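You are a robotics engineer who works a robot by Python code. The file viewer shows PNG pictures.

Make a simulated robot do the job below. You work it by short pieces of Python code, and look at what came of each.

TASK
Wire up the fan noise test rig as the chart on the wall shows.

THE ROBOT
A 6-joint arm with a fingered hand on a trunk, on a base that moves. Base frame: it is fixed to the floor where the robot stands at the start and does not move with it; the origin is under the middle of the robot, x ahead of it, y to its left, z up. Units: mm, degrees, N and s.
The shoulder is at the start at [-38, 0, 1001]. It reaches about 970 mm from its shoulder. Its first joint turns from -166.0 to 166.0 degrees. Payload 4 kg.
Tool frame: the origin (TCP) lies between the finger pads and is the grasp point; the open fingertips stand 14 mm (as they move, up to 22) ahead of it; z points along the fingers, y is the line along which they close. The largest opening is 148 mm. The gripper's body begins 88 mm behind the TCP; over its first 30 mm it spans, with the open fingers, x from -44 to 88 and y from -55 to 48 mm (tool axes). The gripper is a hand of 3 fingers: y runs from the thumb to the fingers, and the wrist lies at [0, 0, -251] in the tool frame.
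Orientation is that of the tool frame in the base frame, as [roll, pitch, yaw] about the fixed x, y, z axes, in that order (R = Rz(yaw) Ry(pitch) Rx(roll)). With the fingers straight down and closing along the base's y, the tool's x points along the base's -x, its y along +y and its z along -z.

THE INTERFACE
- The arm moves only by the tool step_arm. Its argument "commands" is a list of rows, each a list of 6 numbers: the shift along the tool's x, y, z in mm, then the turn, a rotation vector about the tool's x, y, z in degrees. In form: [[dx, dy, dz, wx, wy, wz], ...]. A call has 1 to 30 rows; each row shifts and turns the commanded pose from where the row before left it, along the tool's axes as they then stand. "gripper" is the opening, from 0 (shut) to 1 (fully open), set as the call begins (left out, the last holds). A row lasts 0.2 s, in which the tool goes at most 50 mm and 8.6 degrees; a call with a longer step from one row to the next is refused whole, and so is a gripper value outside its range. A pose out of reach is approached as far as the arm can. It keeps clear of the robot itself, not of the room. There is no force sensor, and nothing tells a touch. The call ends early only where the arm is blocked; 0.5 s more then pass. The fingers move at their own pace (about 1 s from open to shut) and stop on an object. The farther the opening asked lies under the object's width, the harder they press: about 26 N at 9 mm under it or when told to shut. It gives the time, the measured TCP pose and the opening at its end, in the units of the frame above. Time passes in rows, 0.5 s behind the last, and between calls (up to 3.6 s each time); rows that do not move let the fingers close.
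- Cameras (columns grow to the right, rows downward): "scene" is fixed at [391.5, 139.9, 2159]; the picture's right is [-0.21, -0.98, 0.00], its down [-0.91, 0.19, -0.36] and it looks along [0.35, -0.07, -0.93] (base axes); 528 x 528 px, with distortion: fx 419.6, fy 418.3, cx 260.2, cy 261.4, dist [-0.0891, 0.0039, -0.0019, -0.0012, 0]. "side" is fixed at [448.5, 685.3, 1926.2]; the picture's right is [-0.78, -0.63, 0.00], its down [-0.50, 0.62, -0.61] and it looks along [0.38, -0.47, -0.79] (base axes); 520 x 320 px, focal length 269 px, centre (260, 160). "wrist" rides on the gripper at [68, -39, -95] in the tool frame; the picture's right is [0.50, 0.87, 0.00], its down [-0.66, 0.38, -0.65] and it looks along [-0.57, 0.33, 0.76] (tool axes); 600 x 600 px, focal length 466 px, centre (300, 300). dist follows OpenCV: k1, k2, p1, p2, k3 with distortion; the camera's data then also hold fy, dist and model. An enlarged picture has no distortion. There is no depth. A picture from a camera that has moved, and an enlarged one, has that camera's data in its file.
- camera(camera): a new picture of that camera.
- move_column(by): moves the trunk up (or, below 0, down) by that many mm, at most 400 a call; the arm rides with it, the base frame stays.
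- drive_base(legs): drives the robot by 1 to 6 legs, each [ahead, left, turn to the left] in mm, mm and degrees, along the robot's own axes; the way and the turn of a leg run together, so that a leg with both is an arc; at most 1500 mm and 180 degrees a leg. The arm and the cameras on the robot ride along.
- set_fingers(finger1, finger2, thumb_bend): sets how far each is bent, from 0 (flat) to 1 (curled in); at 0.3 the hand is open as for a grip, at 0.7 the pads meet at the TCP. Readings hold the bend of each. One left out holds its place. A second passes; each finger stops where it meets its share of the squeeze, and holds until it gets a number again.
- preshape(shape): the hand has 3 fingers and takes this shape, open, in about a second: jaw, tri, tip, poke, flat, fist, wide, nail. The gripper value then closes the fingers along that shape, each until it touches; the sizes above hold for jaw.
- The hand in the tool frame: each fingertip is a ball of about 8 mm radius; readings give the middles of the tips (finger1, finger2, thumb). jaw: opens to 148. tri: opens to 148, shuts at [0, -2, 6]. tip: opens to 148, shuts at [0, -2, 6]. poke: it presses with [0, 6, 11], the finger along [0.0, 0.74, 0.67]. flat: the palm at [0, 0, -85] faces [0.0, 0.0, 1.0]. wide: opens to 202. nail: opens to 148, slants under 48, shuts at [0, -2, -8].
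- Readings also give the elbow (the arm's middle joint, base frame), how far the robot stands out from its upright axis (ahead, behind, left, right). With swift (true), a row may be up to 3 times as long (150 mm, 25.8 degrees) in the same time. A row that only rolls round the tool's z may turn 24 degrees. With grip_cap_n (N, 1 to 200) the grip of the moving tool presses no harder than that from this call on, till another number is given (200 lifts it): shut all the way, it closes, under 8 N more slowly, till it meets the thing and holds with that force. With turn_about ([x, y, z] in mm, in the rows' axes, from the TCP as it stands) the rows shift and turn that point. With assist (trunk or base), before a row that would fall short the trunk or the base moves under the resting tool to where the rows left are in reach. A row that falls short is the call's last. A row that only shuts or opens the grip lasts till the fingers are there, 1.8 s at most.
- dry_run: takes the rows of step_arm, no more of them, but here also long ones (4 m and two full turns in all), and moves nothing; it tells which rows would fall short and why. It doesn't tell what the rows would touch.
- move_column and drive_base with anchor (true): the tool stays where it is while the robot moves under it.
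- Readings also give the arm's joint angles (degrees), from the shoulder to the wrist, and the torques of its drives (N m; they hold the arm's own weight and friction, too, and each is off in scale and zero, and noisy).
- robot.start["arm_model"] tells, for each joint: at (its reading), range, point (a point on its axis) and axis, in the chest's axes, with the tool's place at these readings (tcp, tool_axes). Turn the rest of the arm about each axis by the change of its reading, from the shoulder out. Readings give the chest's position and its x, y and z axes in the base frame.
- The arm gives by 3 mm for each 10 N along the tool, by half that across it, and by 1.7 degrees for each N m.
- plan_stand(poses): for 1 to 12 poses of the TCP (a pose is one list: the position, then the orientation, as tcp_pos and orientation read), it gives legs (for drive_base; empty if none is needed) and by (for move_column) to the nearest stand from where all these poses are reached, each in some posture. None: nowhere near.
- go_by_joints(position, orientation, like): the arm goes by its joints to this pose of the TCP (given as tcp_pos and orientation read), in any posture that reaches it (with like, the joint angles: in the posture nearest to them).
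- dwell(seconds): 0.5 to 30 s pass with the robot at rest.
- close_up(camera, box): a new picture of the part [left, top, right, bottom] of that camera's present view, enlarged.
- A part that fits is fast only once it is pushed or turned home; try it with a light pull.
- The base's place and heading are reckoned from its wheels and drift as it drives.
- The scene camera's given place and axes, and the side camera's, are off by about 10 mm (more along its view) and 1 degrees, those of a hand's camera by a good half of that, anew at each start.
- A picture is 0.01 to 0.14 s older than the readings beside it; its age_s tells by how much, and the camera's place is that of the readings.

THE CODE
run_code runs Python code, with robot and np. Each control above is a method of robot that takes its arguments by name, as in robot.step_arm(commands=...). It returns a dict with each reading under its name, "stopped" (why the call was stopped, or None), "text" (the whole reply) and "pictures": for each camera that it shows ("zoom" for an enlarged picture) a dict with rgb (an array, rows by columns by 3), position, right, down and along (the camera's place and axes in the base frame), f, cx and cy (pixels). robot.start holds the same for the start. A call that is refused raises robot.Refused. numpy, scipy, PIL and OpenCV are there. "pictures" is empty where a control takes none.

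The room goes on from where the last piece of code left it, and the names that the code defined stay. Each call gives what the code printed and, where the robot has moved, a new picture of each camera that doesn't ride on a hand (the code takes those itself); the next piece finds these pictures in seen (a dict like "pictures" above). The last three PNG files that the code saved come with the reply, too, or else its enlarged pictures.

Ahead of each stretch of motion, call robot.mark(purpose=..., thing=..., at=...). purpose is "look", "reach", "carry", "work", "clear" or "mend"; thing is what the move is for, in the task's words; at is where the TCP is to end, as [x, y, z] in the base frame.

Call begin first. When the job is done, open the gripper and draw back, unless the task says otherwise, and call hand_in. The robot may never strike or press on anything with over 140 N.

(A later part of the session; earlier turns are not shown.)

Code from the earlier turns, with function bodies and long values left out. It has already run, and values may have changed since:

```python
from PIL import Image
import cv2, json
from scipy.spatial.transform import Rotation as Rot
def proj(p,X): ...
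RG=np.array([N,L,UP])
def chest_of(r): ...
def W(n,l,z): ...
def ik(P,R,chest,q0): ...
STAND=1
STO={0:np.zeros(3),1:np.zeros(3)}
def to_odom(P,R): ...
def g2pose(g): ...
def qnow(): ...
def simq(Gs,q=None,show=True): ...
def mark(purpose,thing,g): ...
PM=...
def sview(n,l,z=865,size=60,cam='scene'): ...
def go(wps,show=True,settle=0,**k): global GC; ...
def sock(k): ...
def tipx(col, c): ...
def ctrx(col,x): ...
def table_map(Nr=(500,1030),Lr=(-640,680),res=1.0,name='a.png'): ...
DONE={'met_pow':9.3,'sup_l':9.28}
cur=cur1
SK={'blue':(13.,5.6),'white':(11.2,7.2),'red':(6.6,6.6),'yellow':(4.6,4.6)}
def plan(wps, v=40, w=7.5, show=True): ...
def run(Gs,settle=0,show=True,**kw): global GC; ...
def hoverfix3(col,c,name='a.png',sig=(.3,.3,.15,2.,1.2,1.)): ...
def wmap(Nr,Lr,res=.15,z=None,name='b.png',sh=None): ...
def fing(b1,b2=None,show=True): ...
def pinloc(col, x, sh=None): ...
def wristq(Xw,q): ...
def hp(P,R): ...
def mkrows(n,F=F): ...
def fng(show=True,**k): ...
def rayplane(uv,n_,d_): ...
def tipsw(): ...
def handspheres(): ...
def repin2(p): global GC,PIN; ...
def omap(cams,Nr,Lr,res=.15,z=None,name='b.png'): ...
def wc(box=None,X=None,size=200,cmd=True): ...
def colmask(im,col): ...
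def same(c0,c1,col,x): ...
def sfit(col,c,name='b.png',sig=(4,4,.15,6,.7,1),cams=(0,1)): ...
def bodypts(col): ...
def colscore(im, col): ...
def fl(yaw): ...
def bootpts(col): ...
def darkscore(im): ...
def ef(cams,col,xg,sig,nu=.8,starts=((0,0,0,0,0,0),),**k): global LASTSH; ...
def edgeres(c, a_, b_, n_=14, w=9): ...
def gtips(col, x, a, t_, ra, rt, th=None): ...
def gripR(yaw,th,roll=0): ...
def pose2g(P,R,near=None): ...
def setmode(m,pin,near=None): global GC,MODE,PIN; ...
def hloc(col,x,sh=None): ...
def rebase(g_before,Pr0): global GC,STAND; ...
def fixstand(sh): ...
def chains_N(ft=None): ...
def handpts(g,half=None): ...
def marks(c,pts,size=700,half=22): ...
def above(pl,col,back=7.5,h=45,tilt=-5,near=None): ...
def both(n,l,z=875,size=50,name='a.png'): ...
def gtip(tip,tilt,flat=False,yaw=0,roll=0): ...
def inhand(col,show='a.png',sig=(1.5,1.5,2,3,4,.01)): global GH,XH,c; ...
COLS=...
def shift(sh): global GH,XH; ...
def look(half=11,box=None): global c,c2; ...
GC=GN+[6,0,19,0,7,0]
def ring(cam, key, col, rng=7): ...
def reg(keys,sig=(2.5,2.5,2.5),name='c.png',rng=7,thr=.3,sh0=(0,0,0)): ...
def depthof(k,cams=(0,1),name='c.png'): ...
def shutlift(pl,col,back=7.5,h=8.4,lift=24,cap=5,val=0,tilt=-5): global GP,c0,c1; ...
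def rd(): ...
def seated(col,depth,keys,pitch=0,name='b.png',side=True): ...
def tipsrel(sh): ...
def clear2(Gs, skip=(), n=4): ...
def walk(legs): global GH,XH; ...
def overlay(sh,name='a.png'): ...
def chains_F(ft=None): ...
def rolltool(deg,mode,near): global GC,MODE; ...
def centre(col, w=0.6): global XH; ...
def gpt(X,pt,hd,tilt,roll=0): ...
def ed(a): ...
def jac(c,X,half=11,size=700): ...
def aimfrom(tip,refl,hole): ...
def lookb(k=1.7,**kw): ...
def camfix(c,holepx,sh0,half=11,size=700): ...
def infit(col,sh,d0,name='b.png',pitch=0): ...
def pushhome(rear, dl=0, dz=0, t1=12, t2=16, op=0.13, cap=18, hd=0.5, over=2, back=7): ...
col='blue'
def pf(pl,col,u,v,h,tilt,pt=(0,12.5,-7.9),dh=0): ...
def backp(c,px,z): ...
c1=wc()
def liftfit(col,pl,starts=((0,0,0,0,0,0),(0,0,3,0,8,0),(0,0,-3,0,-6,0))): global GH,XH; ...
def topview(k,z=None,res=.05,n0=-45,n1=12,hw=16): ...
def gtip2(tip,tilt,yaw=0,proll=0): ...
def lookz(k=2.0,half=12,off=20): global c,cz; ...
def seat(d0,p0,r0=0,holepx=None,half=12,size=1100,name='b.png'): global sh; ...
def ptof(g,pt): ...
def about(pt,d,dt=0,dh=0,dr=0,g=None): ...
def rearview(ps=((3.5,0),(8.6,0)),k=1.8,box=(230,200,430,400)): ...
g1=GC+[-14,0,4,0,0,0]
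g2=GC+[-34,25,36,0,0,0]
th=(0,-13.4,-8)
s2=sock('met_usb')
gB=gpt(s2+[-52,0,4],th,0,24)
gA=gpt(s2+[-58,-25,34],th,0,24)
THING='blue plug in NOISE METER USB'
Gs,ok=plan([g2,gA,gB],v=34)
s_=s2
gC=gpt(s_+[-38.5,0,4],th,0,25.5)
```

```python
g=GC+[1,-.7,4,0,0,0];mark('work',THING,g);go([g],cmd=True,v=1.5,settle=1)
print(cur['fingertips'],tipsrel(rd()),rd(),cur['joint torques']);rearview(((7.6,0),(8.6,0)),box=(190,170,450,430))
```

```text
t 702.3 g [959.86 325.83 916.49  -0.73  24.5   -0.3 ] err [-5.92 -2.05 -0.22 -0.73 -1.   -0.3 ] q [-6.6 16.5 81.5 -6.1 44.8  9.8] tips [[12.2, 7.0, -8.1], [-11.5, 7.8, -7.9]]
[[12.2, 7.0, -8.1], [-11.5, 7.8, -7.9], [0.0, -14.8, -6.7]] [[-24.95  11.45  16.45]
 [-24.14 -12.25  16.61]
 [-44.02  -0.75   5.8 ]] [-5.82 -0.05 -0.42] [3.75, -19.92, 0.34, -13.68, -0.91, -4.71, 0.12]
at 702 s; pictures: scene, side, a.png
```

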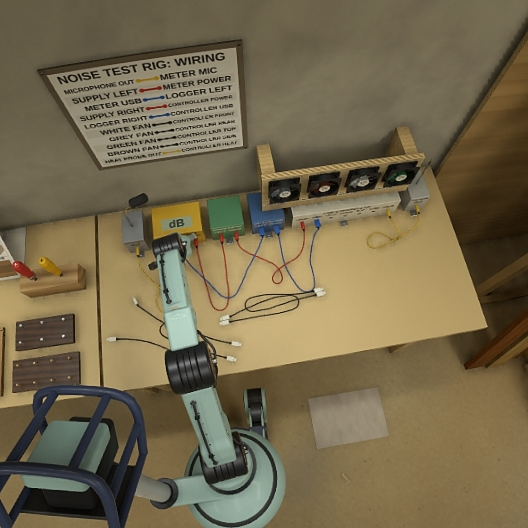

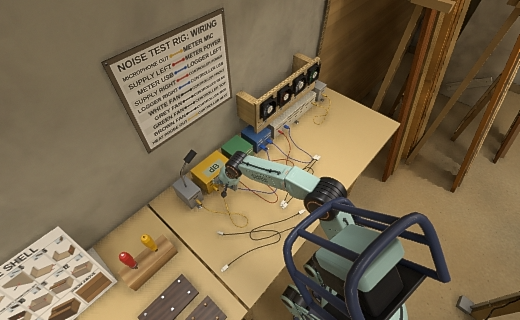

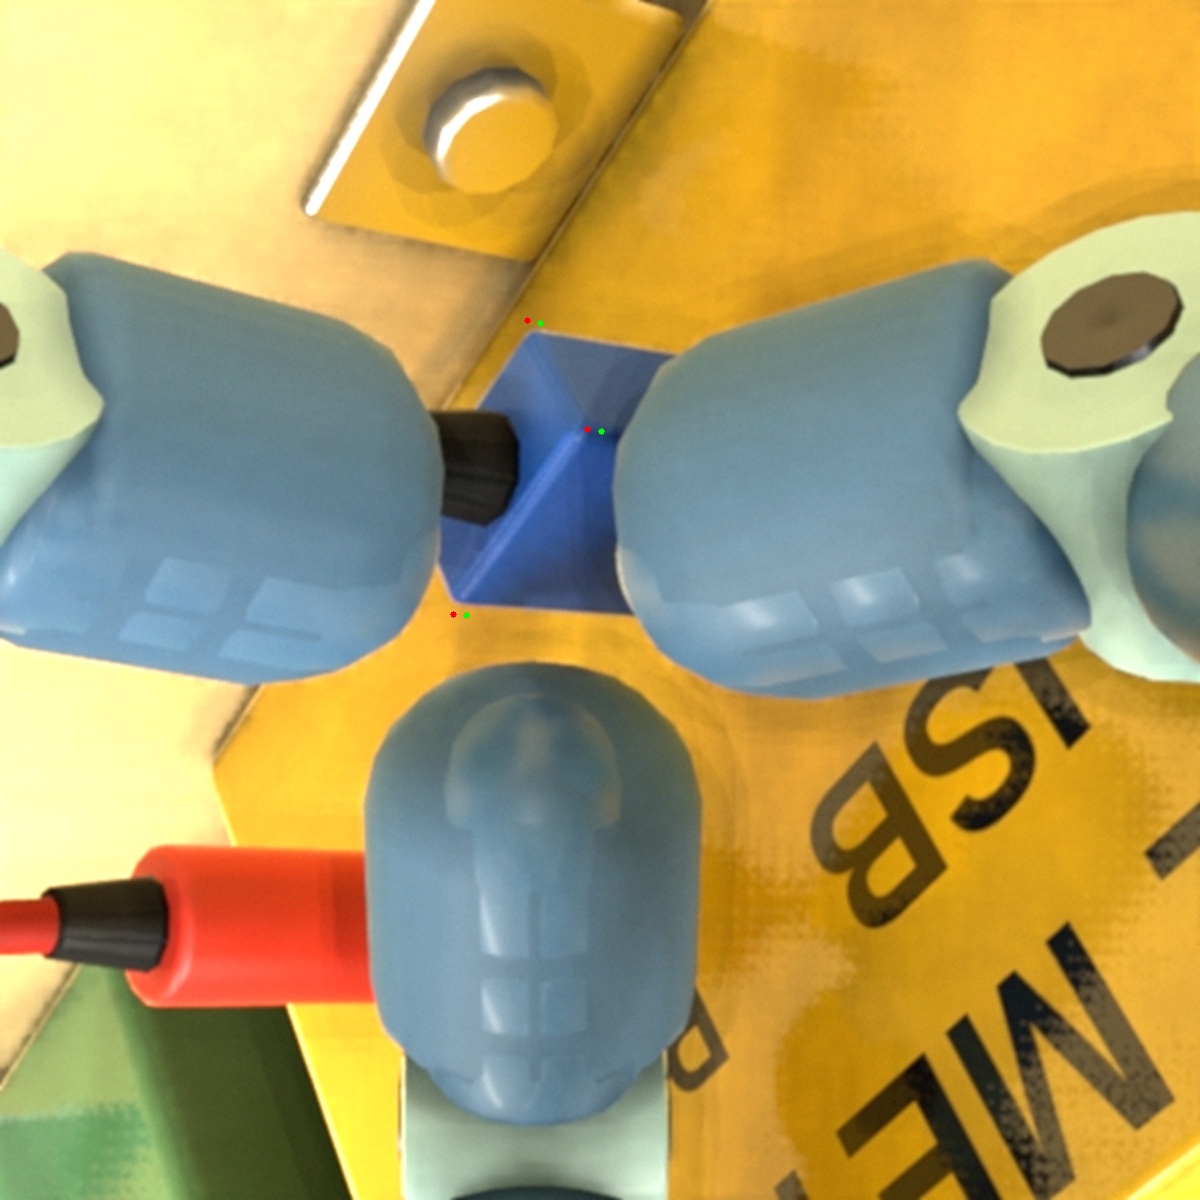

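```python
g=GC+[2.5,0,0,0,0,0];mark('work',THING,g);go([g],cmd=True,v=2,settle=1)
print(cur['fingertips'],tipsrel(rd()),rd(),cur['joint torques']);rearview(((7.6,0),(8.6,0)),box=(190,170,450,430))
pl=sfit('white',(698,580,87),'b.png')
```

```text
t 703.4 g [960.   326.02 916.87  -0.73  24.2   -0.2 ] err [-8.27 -1.87  0.16 -0.73 -1.3  -0.2 ] q [-6.6 16.8 81.1 -6.1 45.2  9.8] tips [[12.2, 7.0, -8.1], [-11.5, 7.8, -7.9]]
[[12.2, 7.0, -8.1], [-11.5, 7.8, -7.9], [-0.1, -15.0, -8.5]] [[-24.8   11.63  16.83]
 [-24.   -12.07  17.  ]
 [-44.83  -0.67   7.72]] [-8.17  0.13 -0.04] [3.5, -19.7, 0.49, -15.99, -0.9, -6.15, 0.12]
white [698.15 579.06  83.26] z 4.8 [ 0.19 -2.39]
at 703 s; pictures: scene, side, a.png, b.png
```

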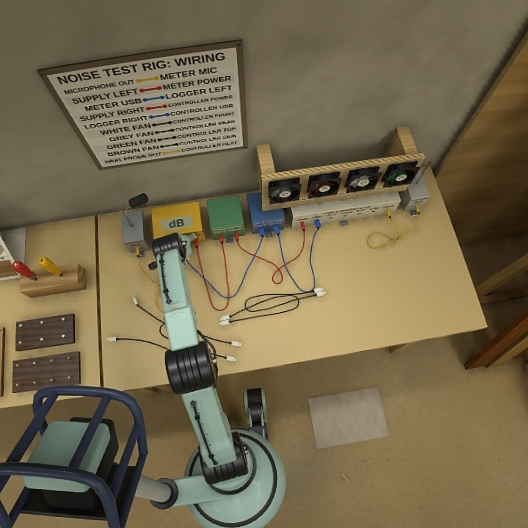

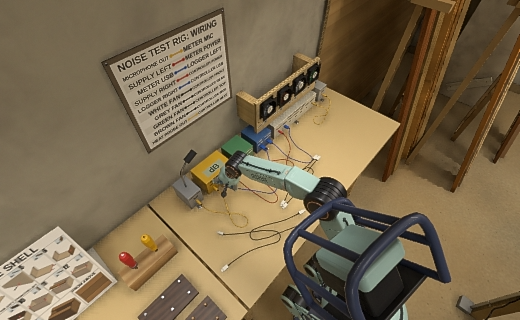

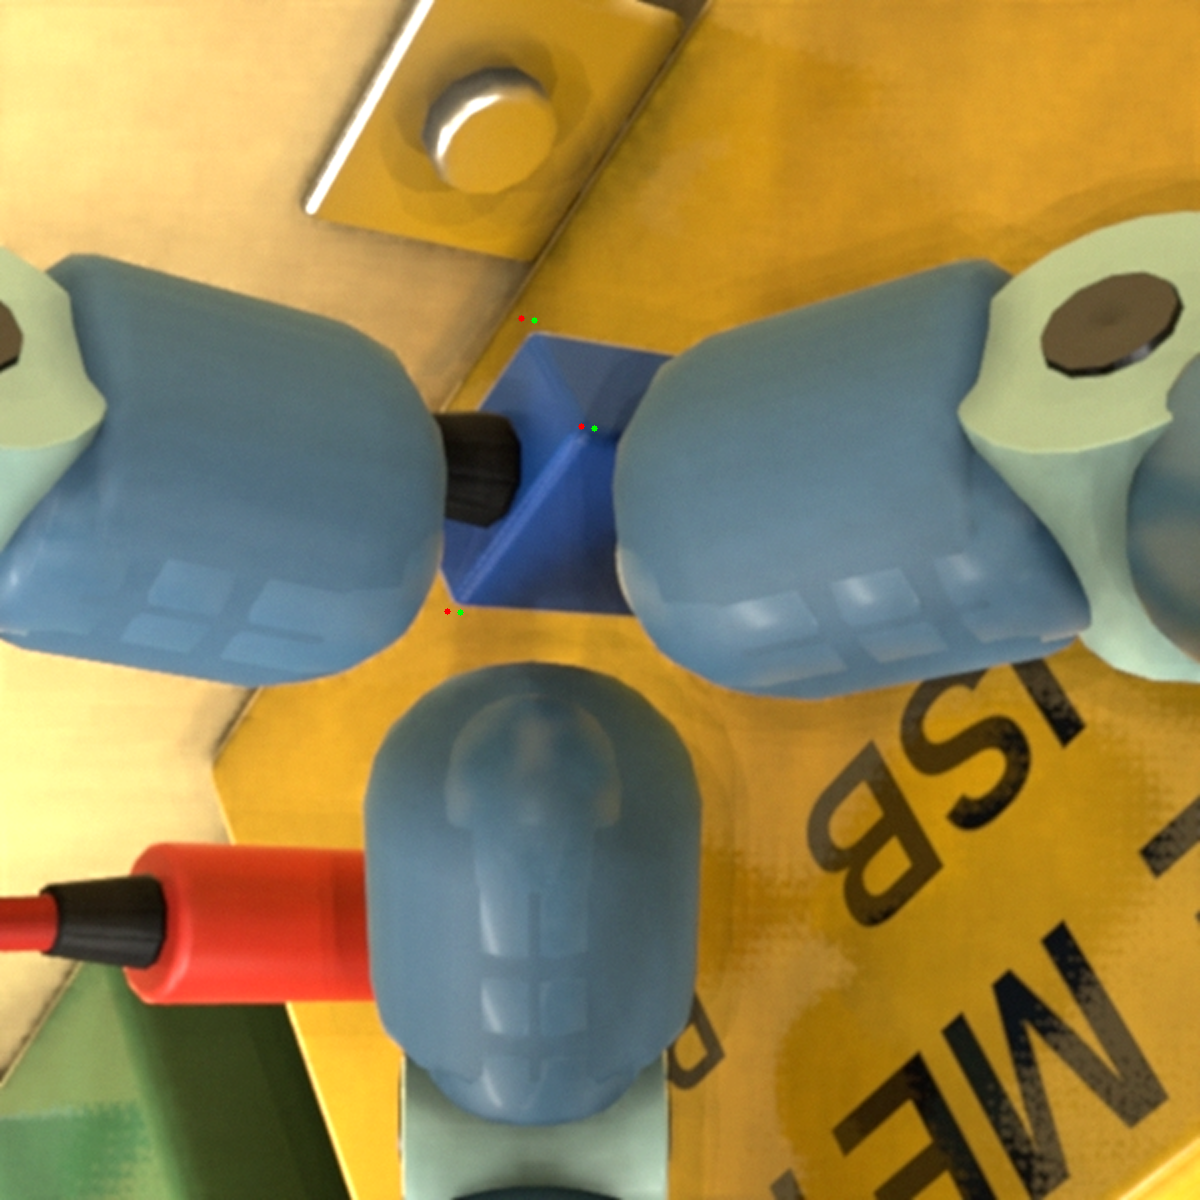

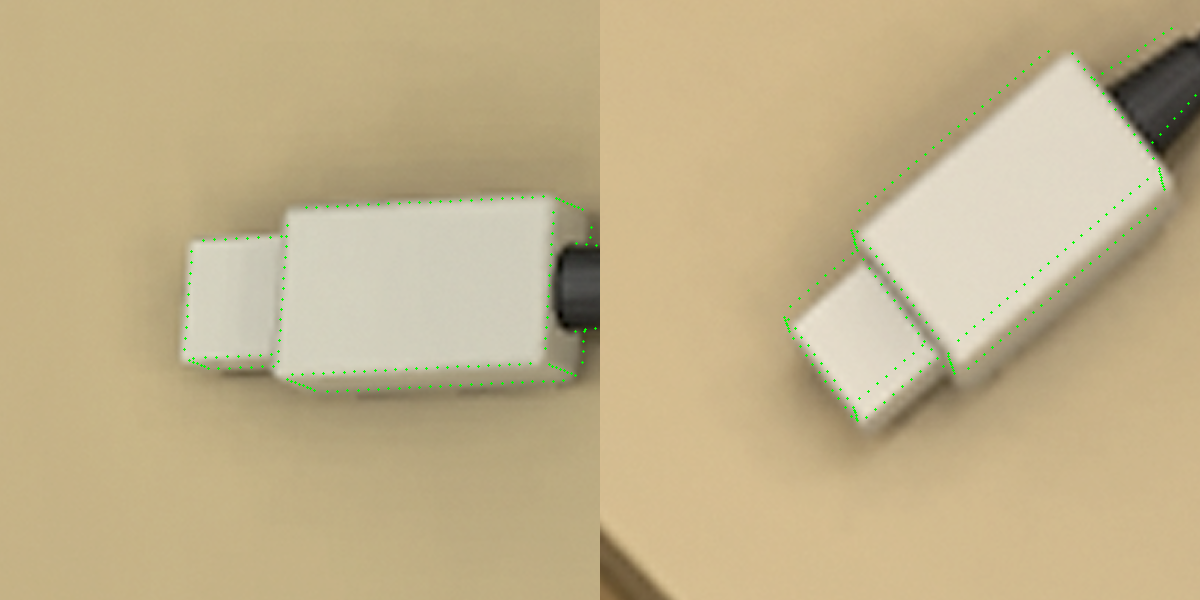

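```python
col='white';ga=above(pl,col,7,h=18,tilt=-6);print(ga)
g1=GC+[-16,0,3,0,0,0];g2=GC+[-34,10,34,3,-3,0];g3=np.r_[820,450,950,42,6,0];g4=ga+[8,-8,36,-8,2,0]
mark('clear',THING,g1);go([g1],cmd=True,v=8,grip_cap_n=6)
THING='white plug of the first black cable';Gs,ok=plan([g2,g3,g4,ga],v=42);mark('reach',THING,ga)
if ok: run(Gs,gripper=.2)
c0=wc();x=ef([c0],col,tipx(col,pl),(2,2,.15,3,.5,.5),nu=1.,name='a.png');print(rd(),cur['fingertips'])
DONE['met_usb']=depthof('met_usb');Image.fromarray(np.hstack([topview(k) for k in ('met_usb','log_l')])).save('b.png')
```

```text
[697.7  575.23 877.6   83.26  -6.     0.  ]
t 704.5 g [953.4  326.78 918.92  -0.73  25.    -0.2 ] err [ 1.13 -1.11 -0.79 -0.73 -0.5  -0.2 ] q [-6.8 14.8 83.9 -6.6 43.6 10.4] tips [[12.2, 7.0, -8.1], [-11.5, 7.8, -7.9]]
15 rows 1 0 every row is in reach []
t 708.0 g [700.23 573.97 877.93  82.97  -6.3    0.5 ] err [ 2.53 -1.26  0.33 -0.3  -0.3   0.5 ] q [-43.2  14.1  92.9 -13.7  69.1 -34.9] tips [[20.0, 10.9, -7.9], [-19.0, 10.8, -7.9]]
tip [696.3  597.38 864.37] ypr [83.91  0.54 -0.  ] shift [1.   0.07 0.69] sc 129 
  f1 [11.63 15.24 13.64] th [ 11.09 -23.76  13.65] pin [ 8.04 -4.72 14.13]
[2.63 0.74 0.13] [[20.0, 10.9, -7.9], [-19.0, 10.8, -7.9], [0.1, -22.6, -7.7]]
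met_usb depth 8.6 of 8.6 off [-0.28 -0.01] [0.5  0.11 2.36]
at 708 s; pictures: scene, side, a.png, c.png, b.png
```

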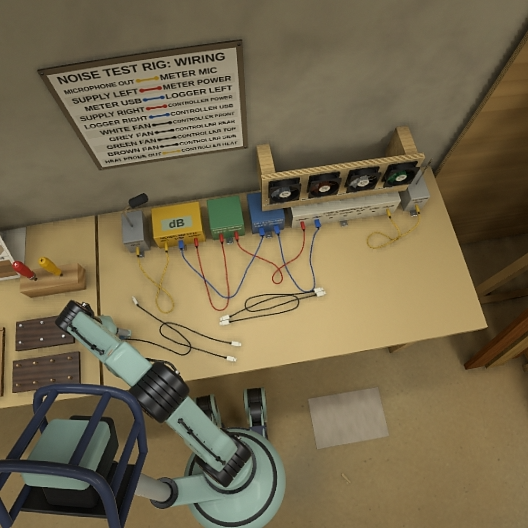

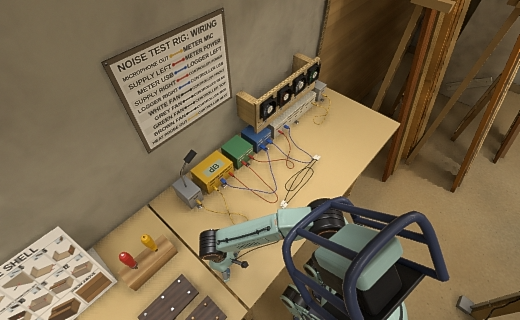

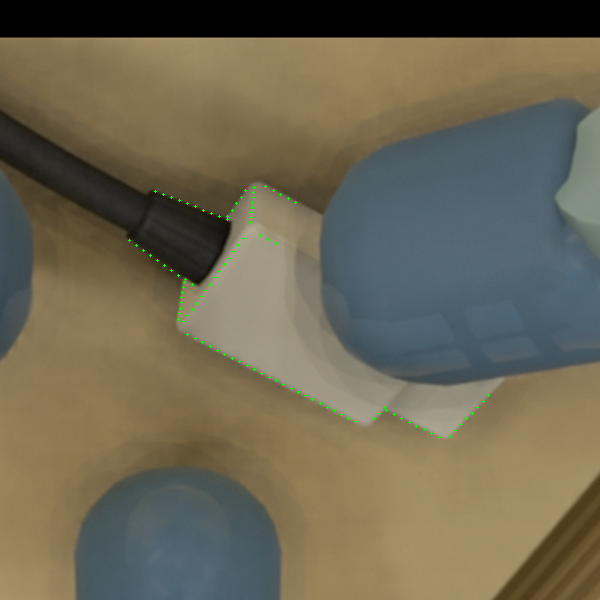

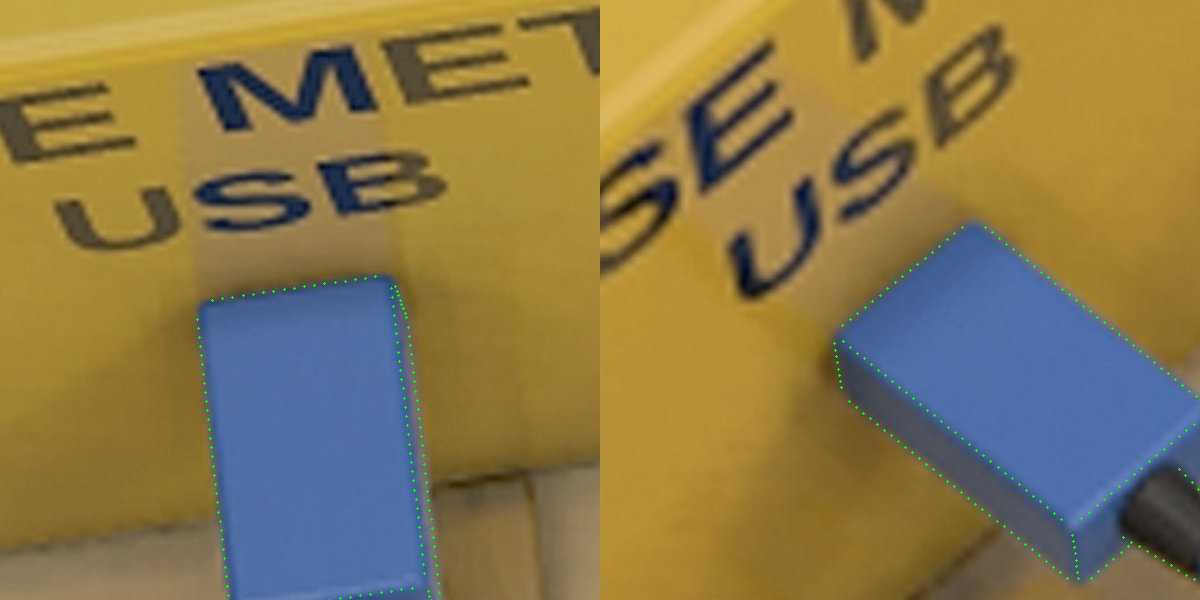

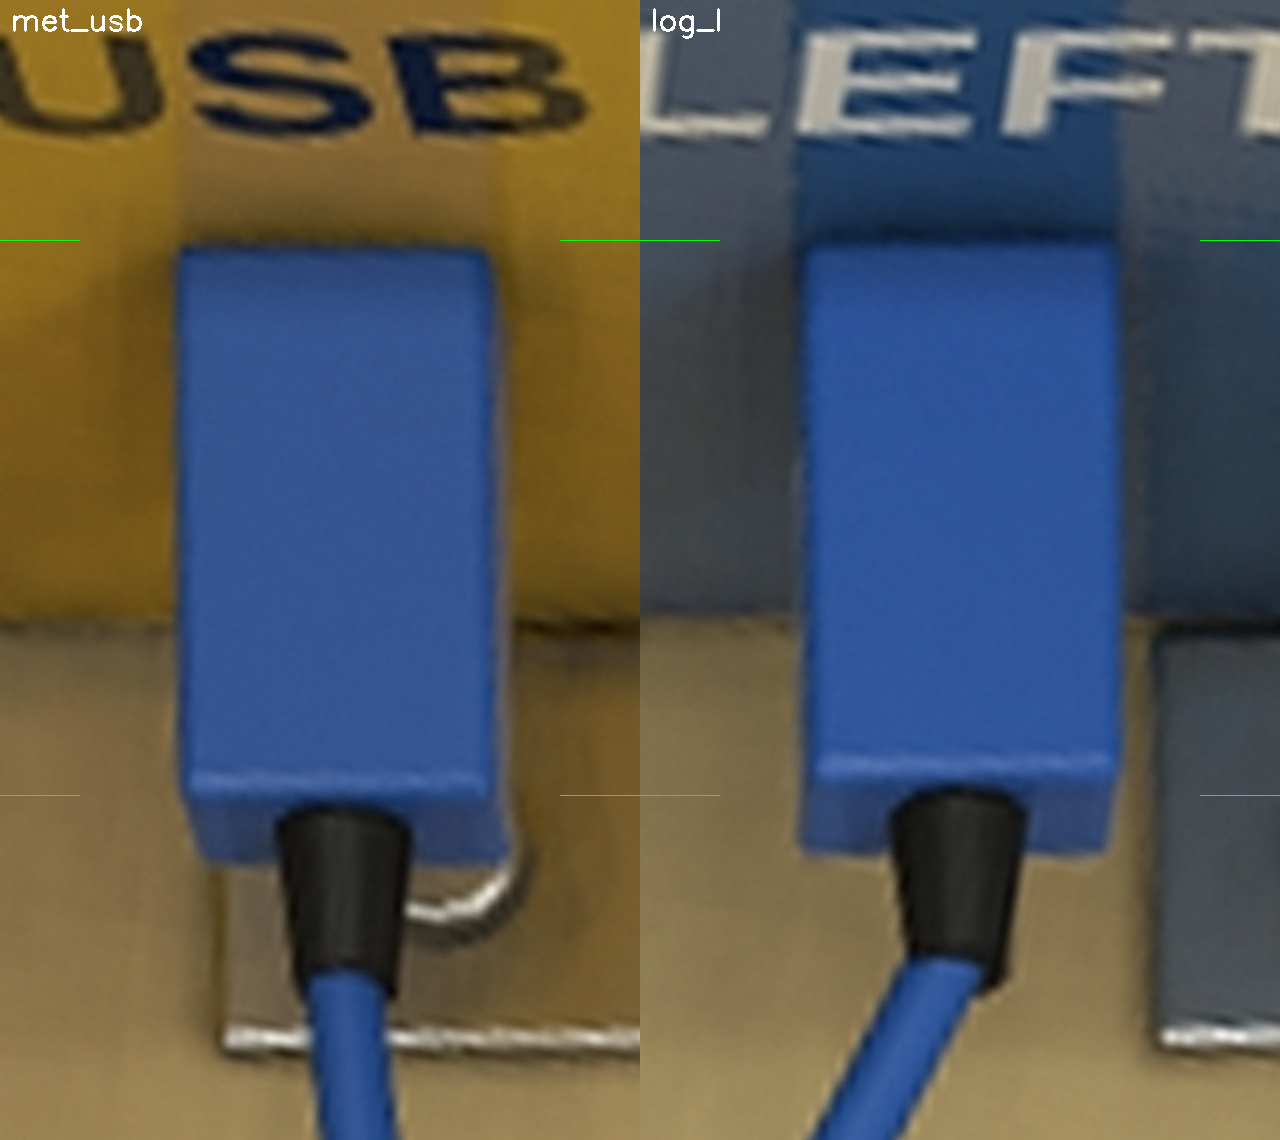

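```python
GC[:3]+=LASTSH;pl=ctrx(col,x)
mark('reach',THING,above(pl,col,8,h=7.8))
g=above(pl,col,8,h=14,tilt=-6);go([g],cmd=True,v=4,show=False)
shutlift(pl,col,8,h=7.8,val=.075,cap=6,tilt=-6);x=liftfit(col,pl)
```

```text
t 709.1 g [697.48 575.34 869.23  83.37  -6.3    0.4 ] err [ 3.47 -0.56  1.83 -0.54 -0.3   0.4 ] q [-43.3  14.3  94.3 -13.9  67.5 -34.7] tips [[20.0, 10.9, -7.9], [-19.0, 10.8, -7.9]]
shut 710.9 [[13.5, 6.1, -7.5], [-13.0, 5.1, -7.6], [-0.4, -11.6, -10.5]] 12.7
t 712.4 g [696.11 576.65 891.74  83.37  -6.2    0.4 ] err [ 2.09  0.75  0.34 -0.54 -0.2   0.4 ] q [-43.8  13.   92.2 -13.6  70.8 -35.1] tips [[13.7, 7.2, -7.1], [-14.4, 7.9, -7.5]]
lifted [[13.7, 7.2, -7.1], [-14.4, 7.9, -7.5], [0.3, -13.7, -7.9]] 11.5
tip [696.75 601.91 890.48] ypr [89.11 14.66  1.83] shift [ 0.01 -0.   -0.01] sc 164 
  f1 [ 5.23 16.2   5.9 ] th [  3.56 -11.81   7.57] pin [4.63 2.56 7.39]
at 712 s; pictures: scene, side, a.png
```

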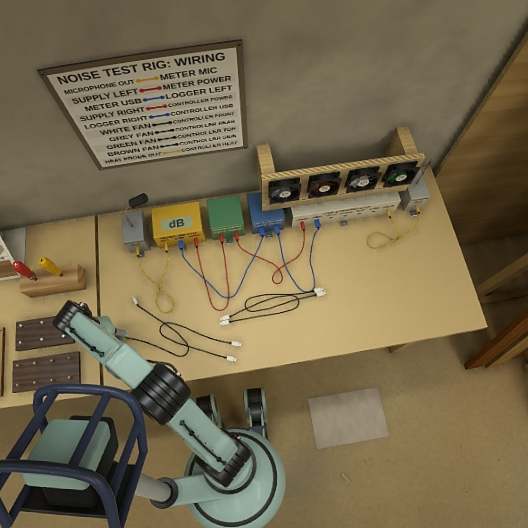

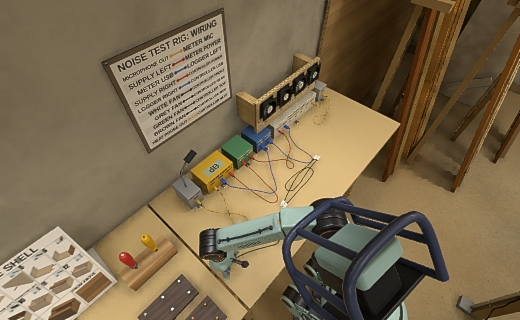

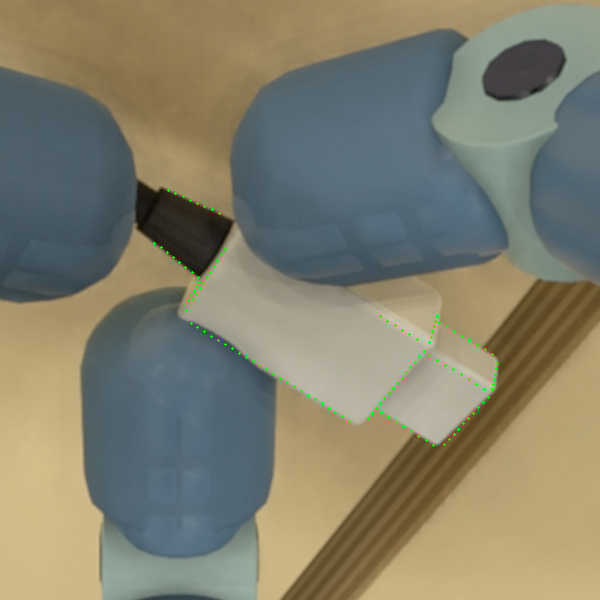

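```python
print(cur['bend'])
mark('carry',THING,GC)
fng(t=.5);print(cur['shape'] if 'shape' in cur else '')
c2_=wc();Image.fromarray(np.hstack([c1['rgb'],c2_['rgb']])).save('b.png')
x=inhand(col,sig=(1.5,1.5,3,4,10,3))
```

```text
[0.71, 0.71, 0.61]
t 713.4 bend [0.71, 0.71, 0.57] [[14.2, 7.8, -7.0], [-13.3, 6.4, -7.2], [0.3, -21.8, -5.1]] w 17.1
fingers
tip [696.43 601.36 890.94] ypr [88.97 14.74  0.94] shift [ 0.01  0.02 -0.01] sc 191 
  f1 [ 6.2  16.17  5.3 ] th [  2.63 -11.08   7.04] pin [5.07 2.06 6.89]
at 713 s; pictures: scene, side, b.png, a.png
```

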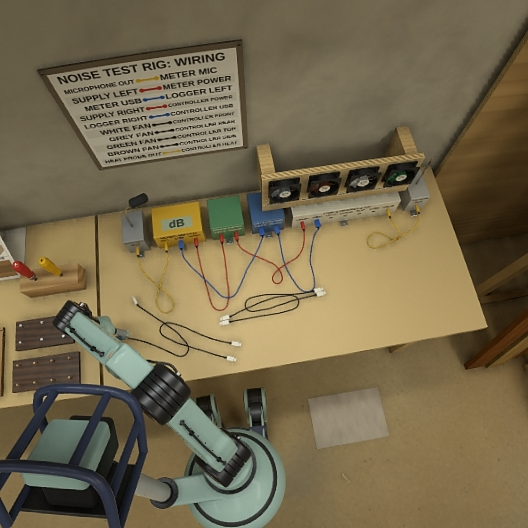

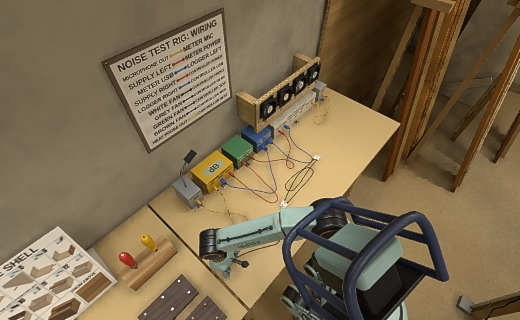

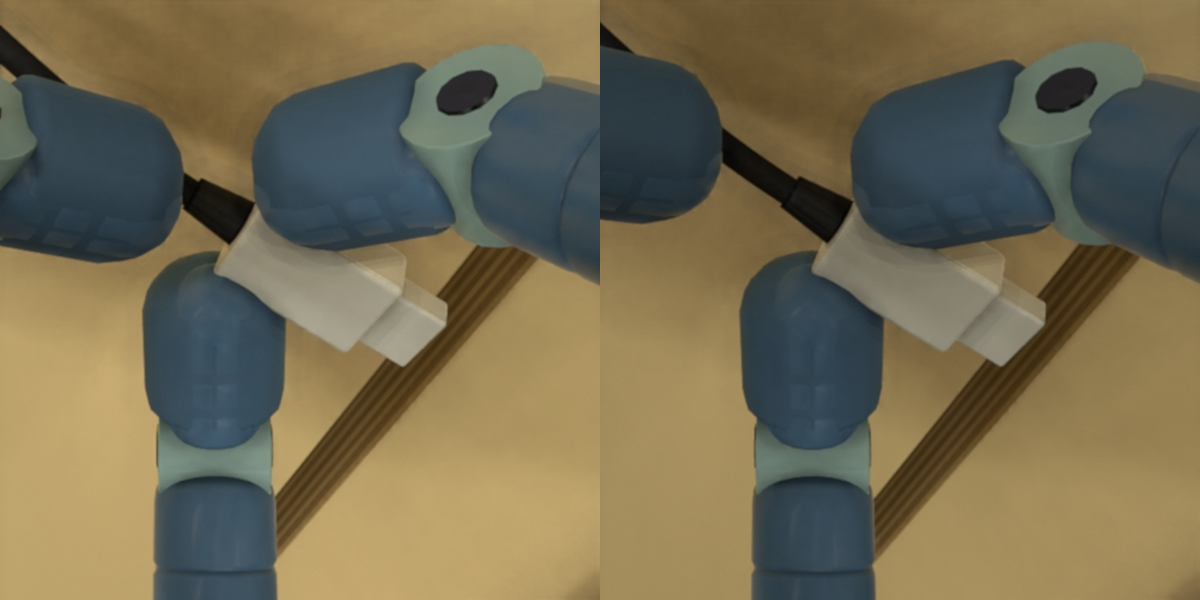

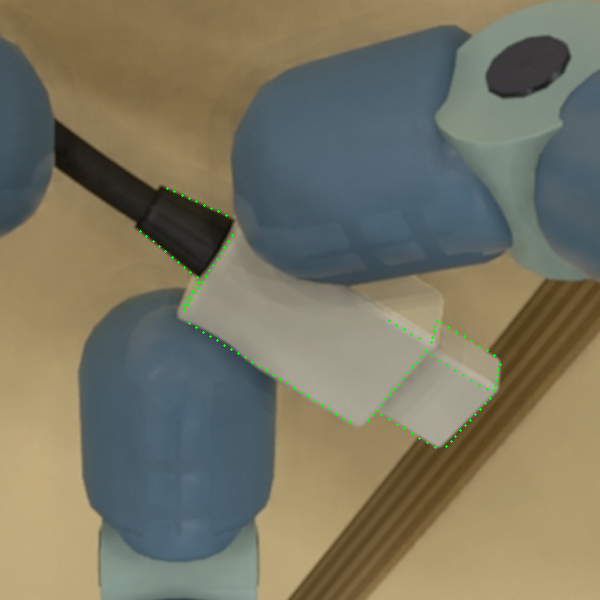

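```python
THING='black cable to FAN CONTROLLER'
w1=np.r_[715,545,990,70,6,0];w2=np.r_[755,490,1150,45,32,0];w3=np.r_[785,455,1300,25,54,0];w4=np.r_[795,440,1415,18,64,0]
Gs,ok=plan([w1,w2,w3,w4],v=30,w=6);simq(Gs)
if ok:
    Gs,ok=plan([w1,w2],v=28,w=6);mark('carry',THING,w2);run(Gs)
    x=inhand(col,sig=(1.5,1.5,3,4,10,3));print(cur['fingertips'],cur['bend'])
    t=table_map((520,900),(150,680),0.5,'b.png')
```

```text
21 rows 1 0 every row is in reach []
n 21 end q [-36. -13.  58. -21.  61.  11.] min [-43. -18.  58. -21.  55. -35.] max [-26.  11.  93.   6.  72.  11.] step [2. 3. 6. 4. 2. 5.] err 0.0
12 rows 1 0 every row is in reach []
t 716.3 g [ 758.83  489.57 1150.24   44.87   31.6    -0.1 ] err [ 3.83 -0.43  0.24 -0.13 -0.4  -0.1 ] q [-26.3 -12.2  85.8   5.4  64.8 -21.9] tips [[14.2, 7.8, -7.0], [-13.3, 6.4, -7.2]]
tip [ 769.33  504.57 1165.47] ypr [53.03 52.77 -9.56] shift [ 0.01 -0.03 -0.  ] sc 192 
  f1 [ 6.14 15.69  6.87] th [  2.59 -11.6    6.06] pin [5.02 1.5  7.13]
[[14.2, 7.8, -7.0], [-13.3, 6.4, -7.2], [-0.5, -24.2, -4.8]] [0.71, 0.71, 0.57]
at 718 s; pictures: scene, side, a.png, b.png
```

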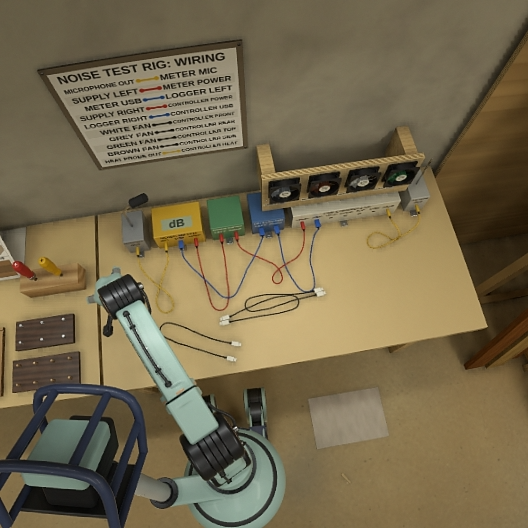

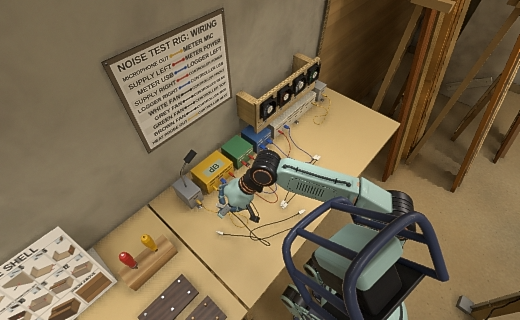

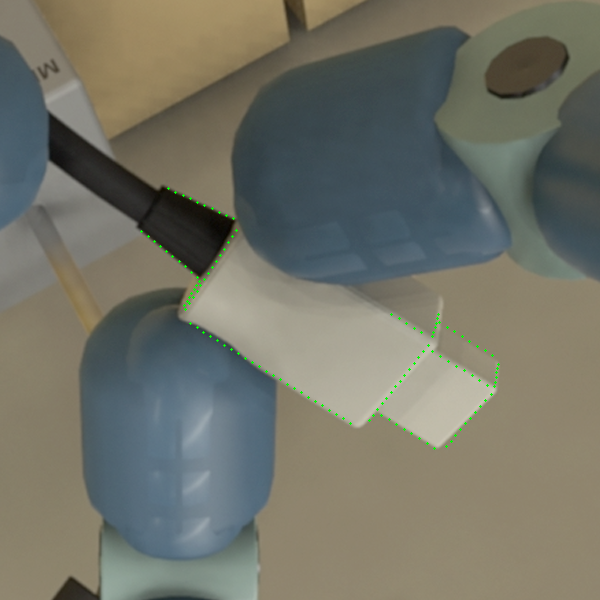

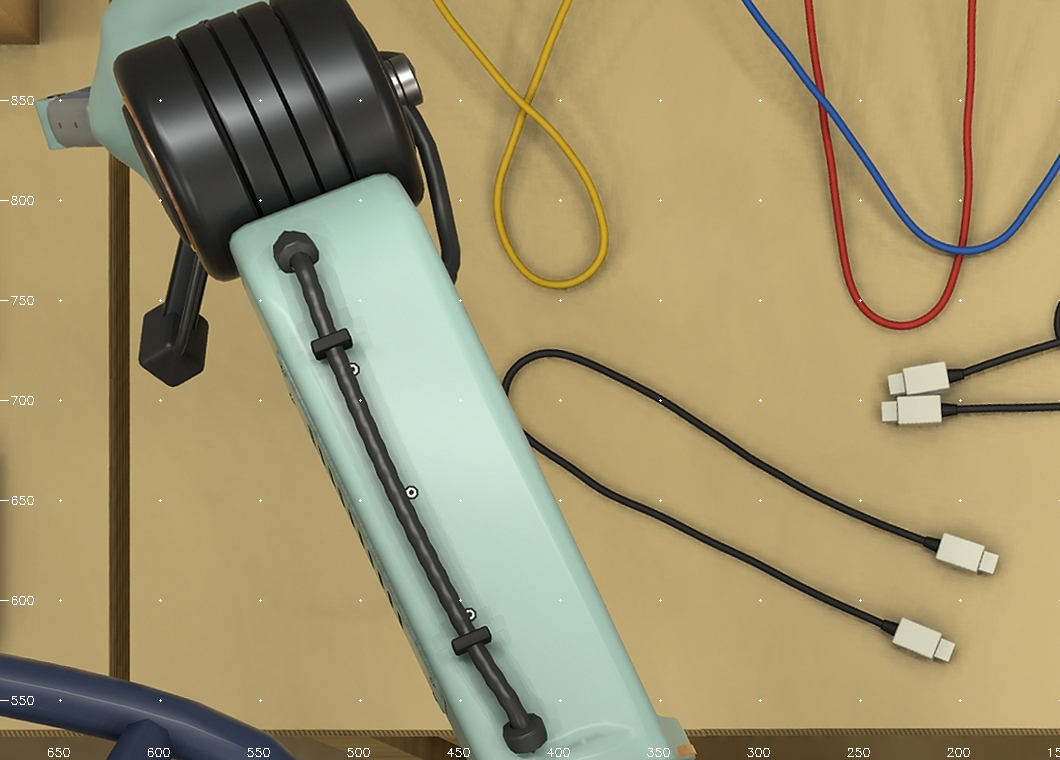

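```python
w3=np.r_[790,465,1300,25,54,0];w4=np.r_[795,440,1415,16,64,0]
Gs,ok=plan([w3,w4],v=26,w=6);mark('carry',THING,w4)
if ok: run(Gs)
x=inhand(col,sig=(1.5,1.5,3,4,10,3));print(cur['fingertips'],cur['bend'])
b=sview(790,440,950,120,'side');Image.fromarray(b['rgb']).resize((1200,738)).save('c.png')
```

```text
13 rows 1 0 every row is in reach []
t 720.6 g [ 800.08  440.45 1415.99   15.67   63.4    -0.3 ] err [ 5.08  0.45  0.99 -0.33 -0.6  -0.3 ] q [-37.9 -11.1  55.  -25.6  63.6  14. ] tips [[14.2, 7.8, -7.0], [-13.3, 6.4, -7.2]]
tip [ 803.42  442.88 1439.09] ypr [ 62.92  83.17 -45.83] shift [-0.02 -0.   -0.01] sc 220 
  f1 [ 6.06 15.95  5.63] th [  2.45 -11.32   6.74] pin [4.91 1.82 6.89]
[[14.2, 7.8, -7.0], [-13.3, 6.4, -7.2], [-0.5, -24.2, -4.8]] [0.71, 0.71, 0.57]
at 724 s; pictures: scene, side, a.png, c.png
```

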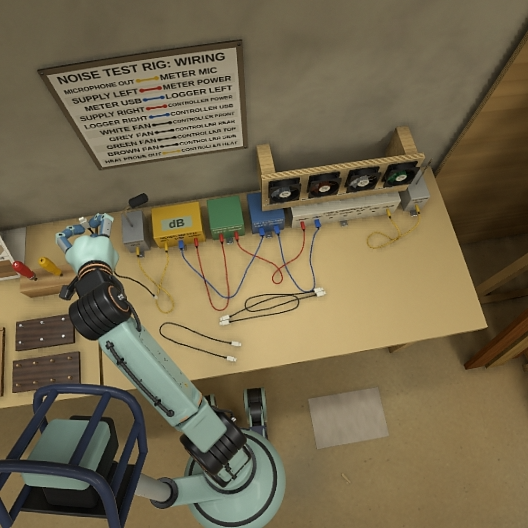

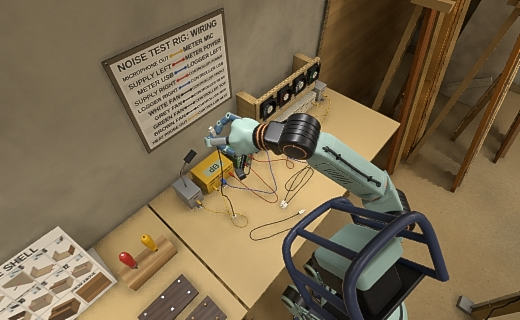

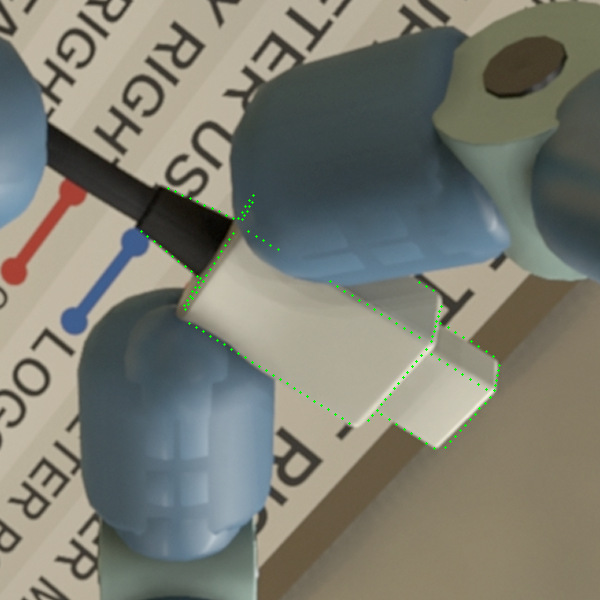

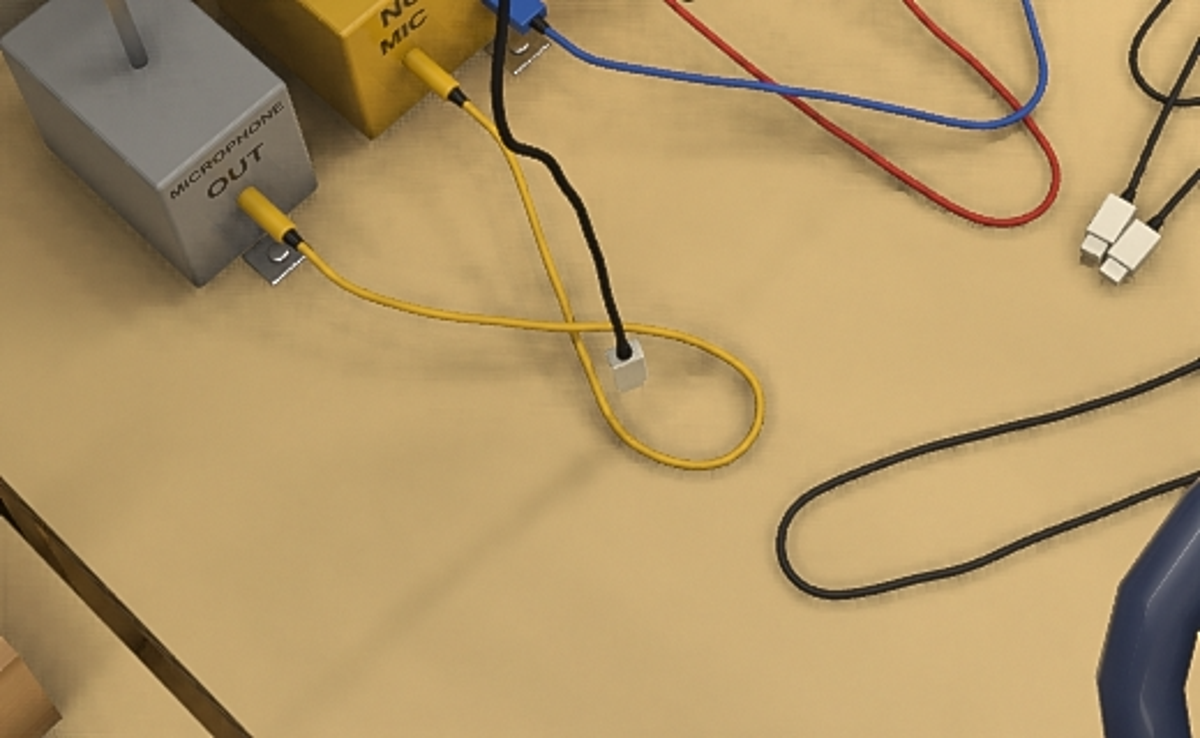

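```python
print(STO,STAND,COLS,SK)
for dl in (333,400,460):
    print('walk',dl)
    for k in ('f_grey','f_brown','f_white','f_green','c_front','c_side'):
        o=[]
        for tl in ((45,57,65) if k[0]=='f' else (15,25,35)):
            g=np.r_[sock(k)+[-25,dl,6],0,tl,0];q,e=ik(*to_odom(*g2pose(g)),chest_of(cur),np.array([10,20,70,10,40,0.]));o.append((q.round().astype(int).tolist(),round(e,1)))
        print(k,o)
```

```text
{0: array([0., 0., 0.]), 1: array([-5.35,  2.  , -0.09]), 2: array([-7.01,  1.38, -0.09]), 3: array([-6.97,  0.68, -0.09]), 4: array([-8.18, -7.26, -0.09])} 4 {'mic_out': 'yellow', 'met_mic': 'yellow', 'met_usb': 'blue', 'met_pow': 'red', 'sup_l': 'red', 'sup_r': 'red', 'log_l': 'blue', 'log_r': 'blue', 'c_pow': 'red', 'c_usb': 'blue', 'c_front': 'white', 'c_rear': 'white', 'c_top': 'white', 'c_side': 'white', 'c_heat': 'yellow', 'heat_out': 'yellow', 'b_mic': 'white', 'b_met': 'white', 'b_sup': 'white', 'b_log': 'white', 'b_con': 'white', 'b_heat': 'white', 'f_brown': 'white', 'f_white': 'white', 'f_green': 'white', 'f_grey': 'white', 'pA': 'white', 'pB': 'white', 'pC': 'white', 'pD': 'white', 'pE': 'white', 'pF': 'white', 'pG': 'white', 'pH': 'white', 'pI': 'white', 'r1a': 'white', 'r1b': 'white', 'r2a': 'white', 'r2b': 'white', 'y1a': 'white', 'y1b': 'white', 'r1c': 'white'} {'blue': (13.0, 5.6), 'white': (11.0, 6.0), 'red': (6.6, 6.6), 'yellow': (4.6, 4.6)}
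walk 333
f_grey [([-6, 9, 88, -11, 25, 13], np.float64(0.0)), ([-6, 7, 99, -53, 7, 54], np.float64(0.0)), ([-6, 7, 105, 32, -11, -31], np.float64(0.0))]
f_brown [([9, 10, 87, 19, 26, -22], np.float64(0.0)), ([10, 8, 98, 64, 11, -67], np.float64(0.0)), ([10, 7, 104, -48, -13, 45], np.float64(0.0))]
f_white [([23, 15, 80, 37, 35, -45], np.float64(0.0)), ([24, 13, 91, 72, 24, -80], np.float64(0.0)), ([25, 13, 97, 104, 25, -111], np.float64(0.0))]
f_green [([35, 26, 64, 43, 46, -53], np.float64(0.0)), ([36, 23, 77, 70, 37, -79], np.float64(0.0)), ([37, 22, 83, 91, 36, -100], np.float64(0.0))]
c_front [([13, 24, 69, 7, 60, -15], np.float64(0.0)), ([14, 18, 81, 12, 44, -20], np.float64(0.0)), ([15, 14, 92, 23, 29, -31], np.float64(0.0))]
c_side [([27, 34, 52, 13, 69, -29], np.float64(0.0)), ([29, 28, 67, 22, 53, -37], np.float64(0.0)), ([30, 23, 79, 36, 40, -51], np.float64(0.0))]
walk 400
f_grey [([-14, 11, 86, -26, 28, 31], np.float64(0.0)), ([-15, 9, 97, -70, 15, 74], np.float64(0.0)), ([-15, 8, 102, 60, -17, -56], np.float64(0.0))]
f_brown [([1, 9, 88, 2, 24, -2], np.float64(0.0)), ([1, 7, 99, 14, 4, -14], np.float64(0.0)), ([1, 6, 105, -7, -10, 6], np.float64(0.0))]
f_white [([16, 12, 85, 28, 29, -34], np.float64(0.0)), ([16, 9, 96, 71, 17, -76], np.float64(0.0)), ([17, 9, 101, 116, 18, -120], np.float64(0.0))]
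f_green [([29, 19, 74, 41, 39, -50], np.float64(0.0)), ([30, 17, 86, 72, 30, -80], np.float64(0.0)), ([30, 16, 92, 97, 30, -106], np.float64(0.0))]
c_front [([6, 22, 72, 3, 58, -7], np.float64(0.0)), ([6, 16, 84, 6, 42, -9], np.float64(0.0)), ([6, 12, 95, 11, 26, -15], np.float64(0.0))]
c_side [([21, 29, 61, 11, 64, -24], np.float64(0.0)), ([22, 22, 75, 19, 48, -31], np.float64(0.0)), ([24, 18, 86, 32, 34, -44], np.float64(0.0))]
walk 460
f_grey [([-21, 14, 82, -35, 33, 41], np.float64(0.0)), ([-22, 12, 93, -72, 22, 79], np.float64(0.0)), ([-23, 11, 99, 73, -23, -67], np.float64(0.0))]
f_brown [([-7, 10, 88, -13, 25, 16], np.float64(0.0)), ([-7, 7, 99, -57, 8, 59], np.float64(0.0)), ([-7, 7, 104, 37, -12, -35], np.float64(0.0))]
f_white [([8, 10, 87, 17, 26, -20], np.float64(0.0)), ([9, 7, 98, 62, 10, -65], np.float64(0.0)), ([9, 7, 104, -45, -13, 42], np.float64(0.0))]
f_green [([23, 15, 80, 36, 34, -44], np.float64(0.0)), ([24, 12, 92, 72, 23, -79], np.float64(0.0)), ([24, 12, 97, 105, 25, -112], np.float64(0.0))]
c_front [([-1, 21, 72, 0, 58, 1], np.float64(0.0)), ([-1, 16, 85, -1, 41, 1], np.float64(0.0)), ([-1, 12, 95, -2, 25, 2], np.float64(0.0))]
c_side [([15, 25, 67, 8, 61, -18], np.float64(0.0)), ([16, 19, 80, 14, 45, -23], np.float64(0.0)), ([17, 15, 91, 26, 30, -35], np.float64(0.0))]
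at 724 s; pictures: none, as the robot has not moved
```

```python
mark('carry',THING,GC+[0,-333,0,0,0,0])
walk([[0,-333,0]])
x=inhand(col,sig=(1.5,1.5,3,4,10,3));print(cur['fingertips'],qnow(),cur['chest position'])
t=table_map((520,1030),(-600,450),0.7,'b.png')
```

```text
None [331.4, -76.8, -3.0] 727.4
GC [ 794.35  104.25 1414.79   16.2    64.1     0.1 ] bias [-5.08 -0.45 -0.99  0.33  0.6   0.3 ]
tip [ 802.64  107.04 1438.61] ypr [ 61.32  83.38 -48.15] shift [ 0.01 -0.01 -0.02] sc 226 
  f1 [ 6.28 15.43  6.59] th [  2.76 -11.86   5.74] pin [5.18 1.24 6.83]
[[14.2, 7.8, -7.0], [-13.3, 6.4, -7.2], [-0.5, -24.2, -4.8]] [-37.9 -11.2  55.1 -25.6  63.4  14. ] [277.4, -71.7, 922.8]
at 731 s; pictures: scene, side, a.png, b.png
```

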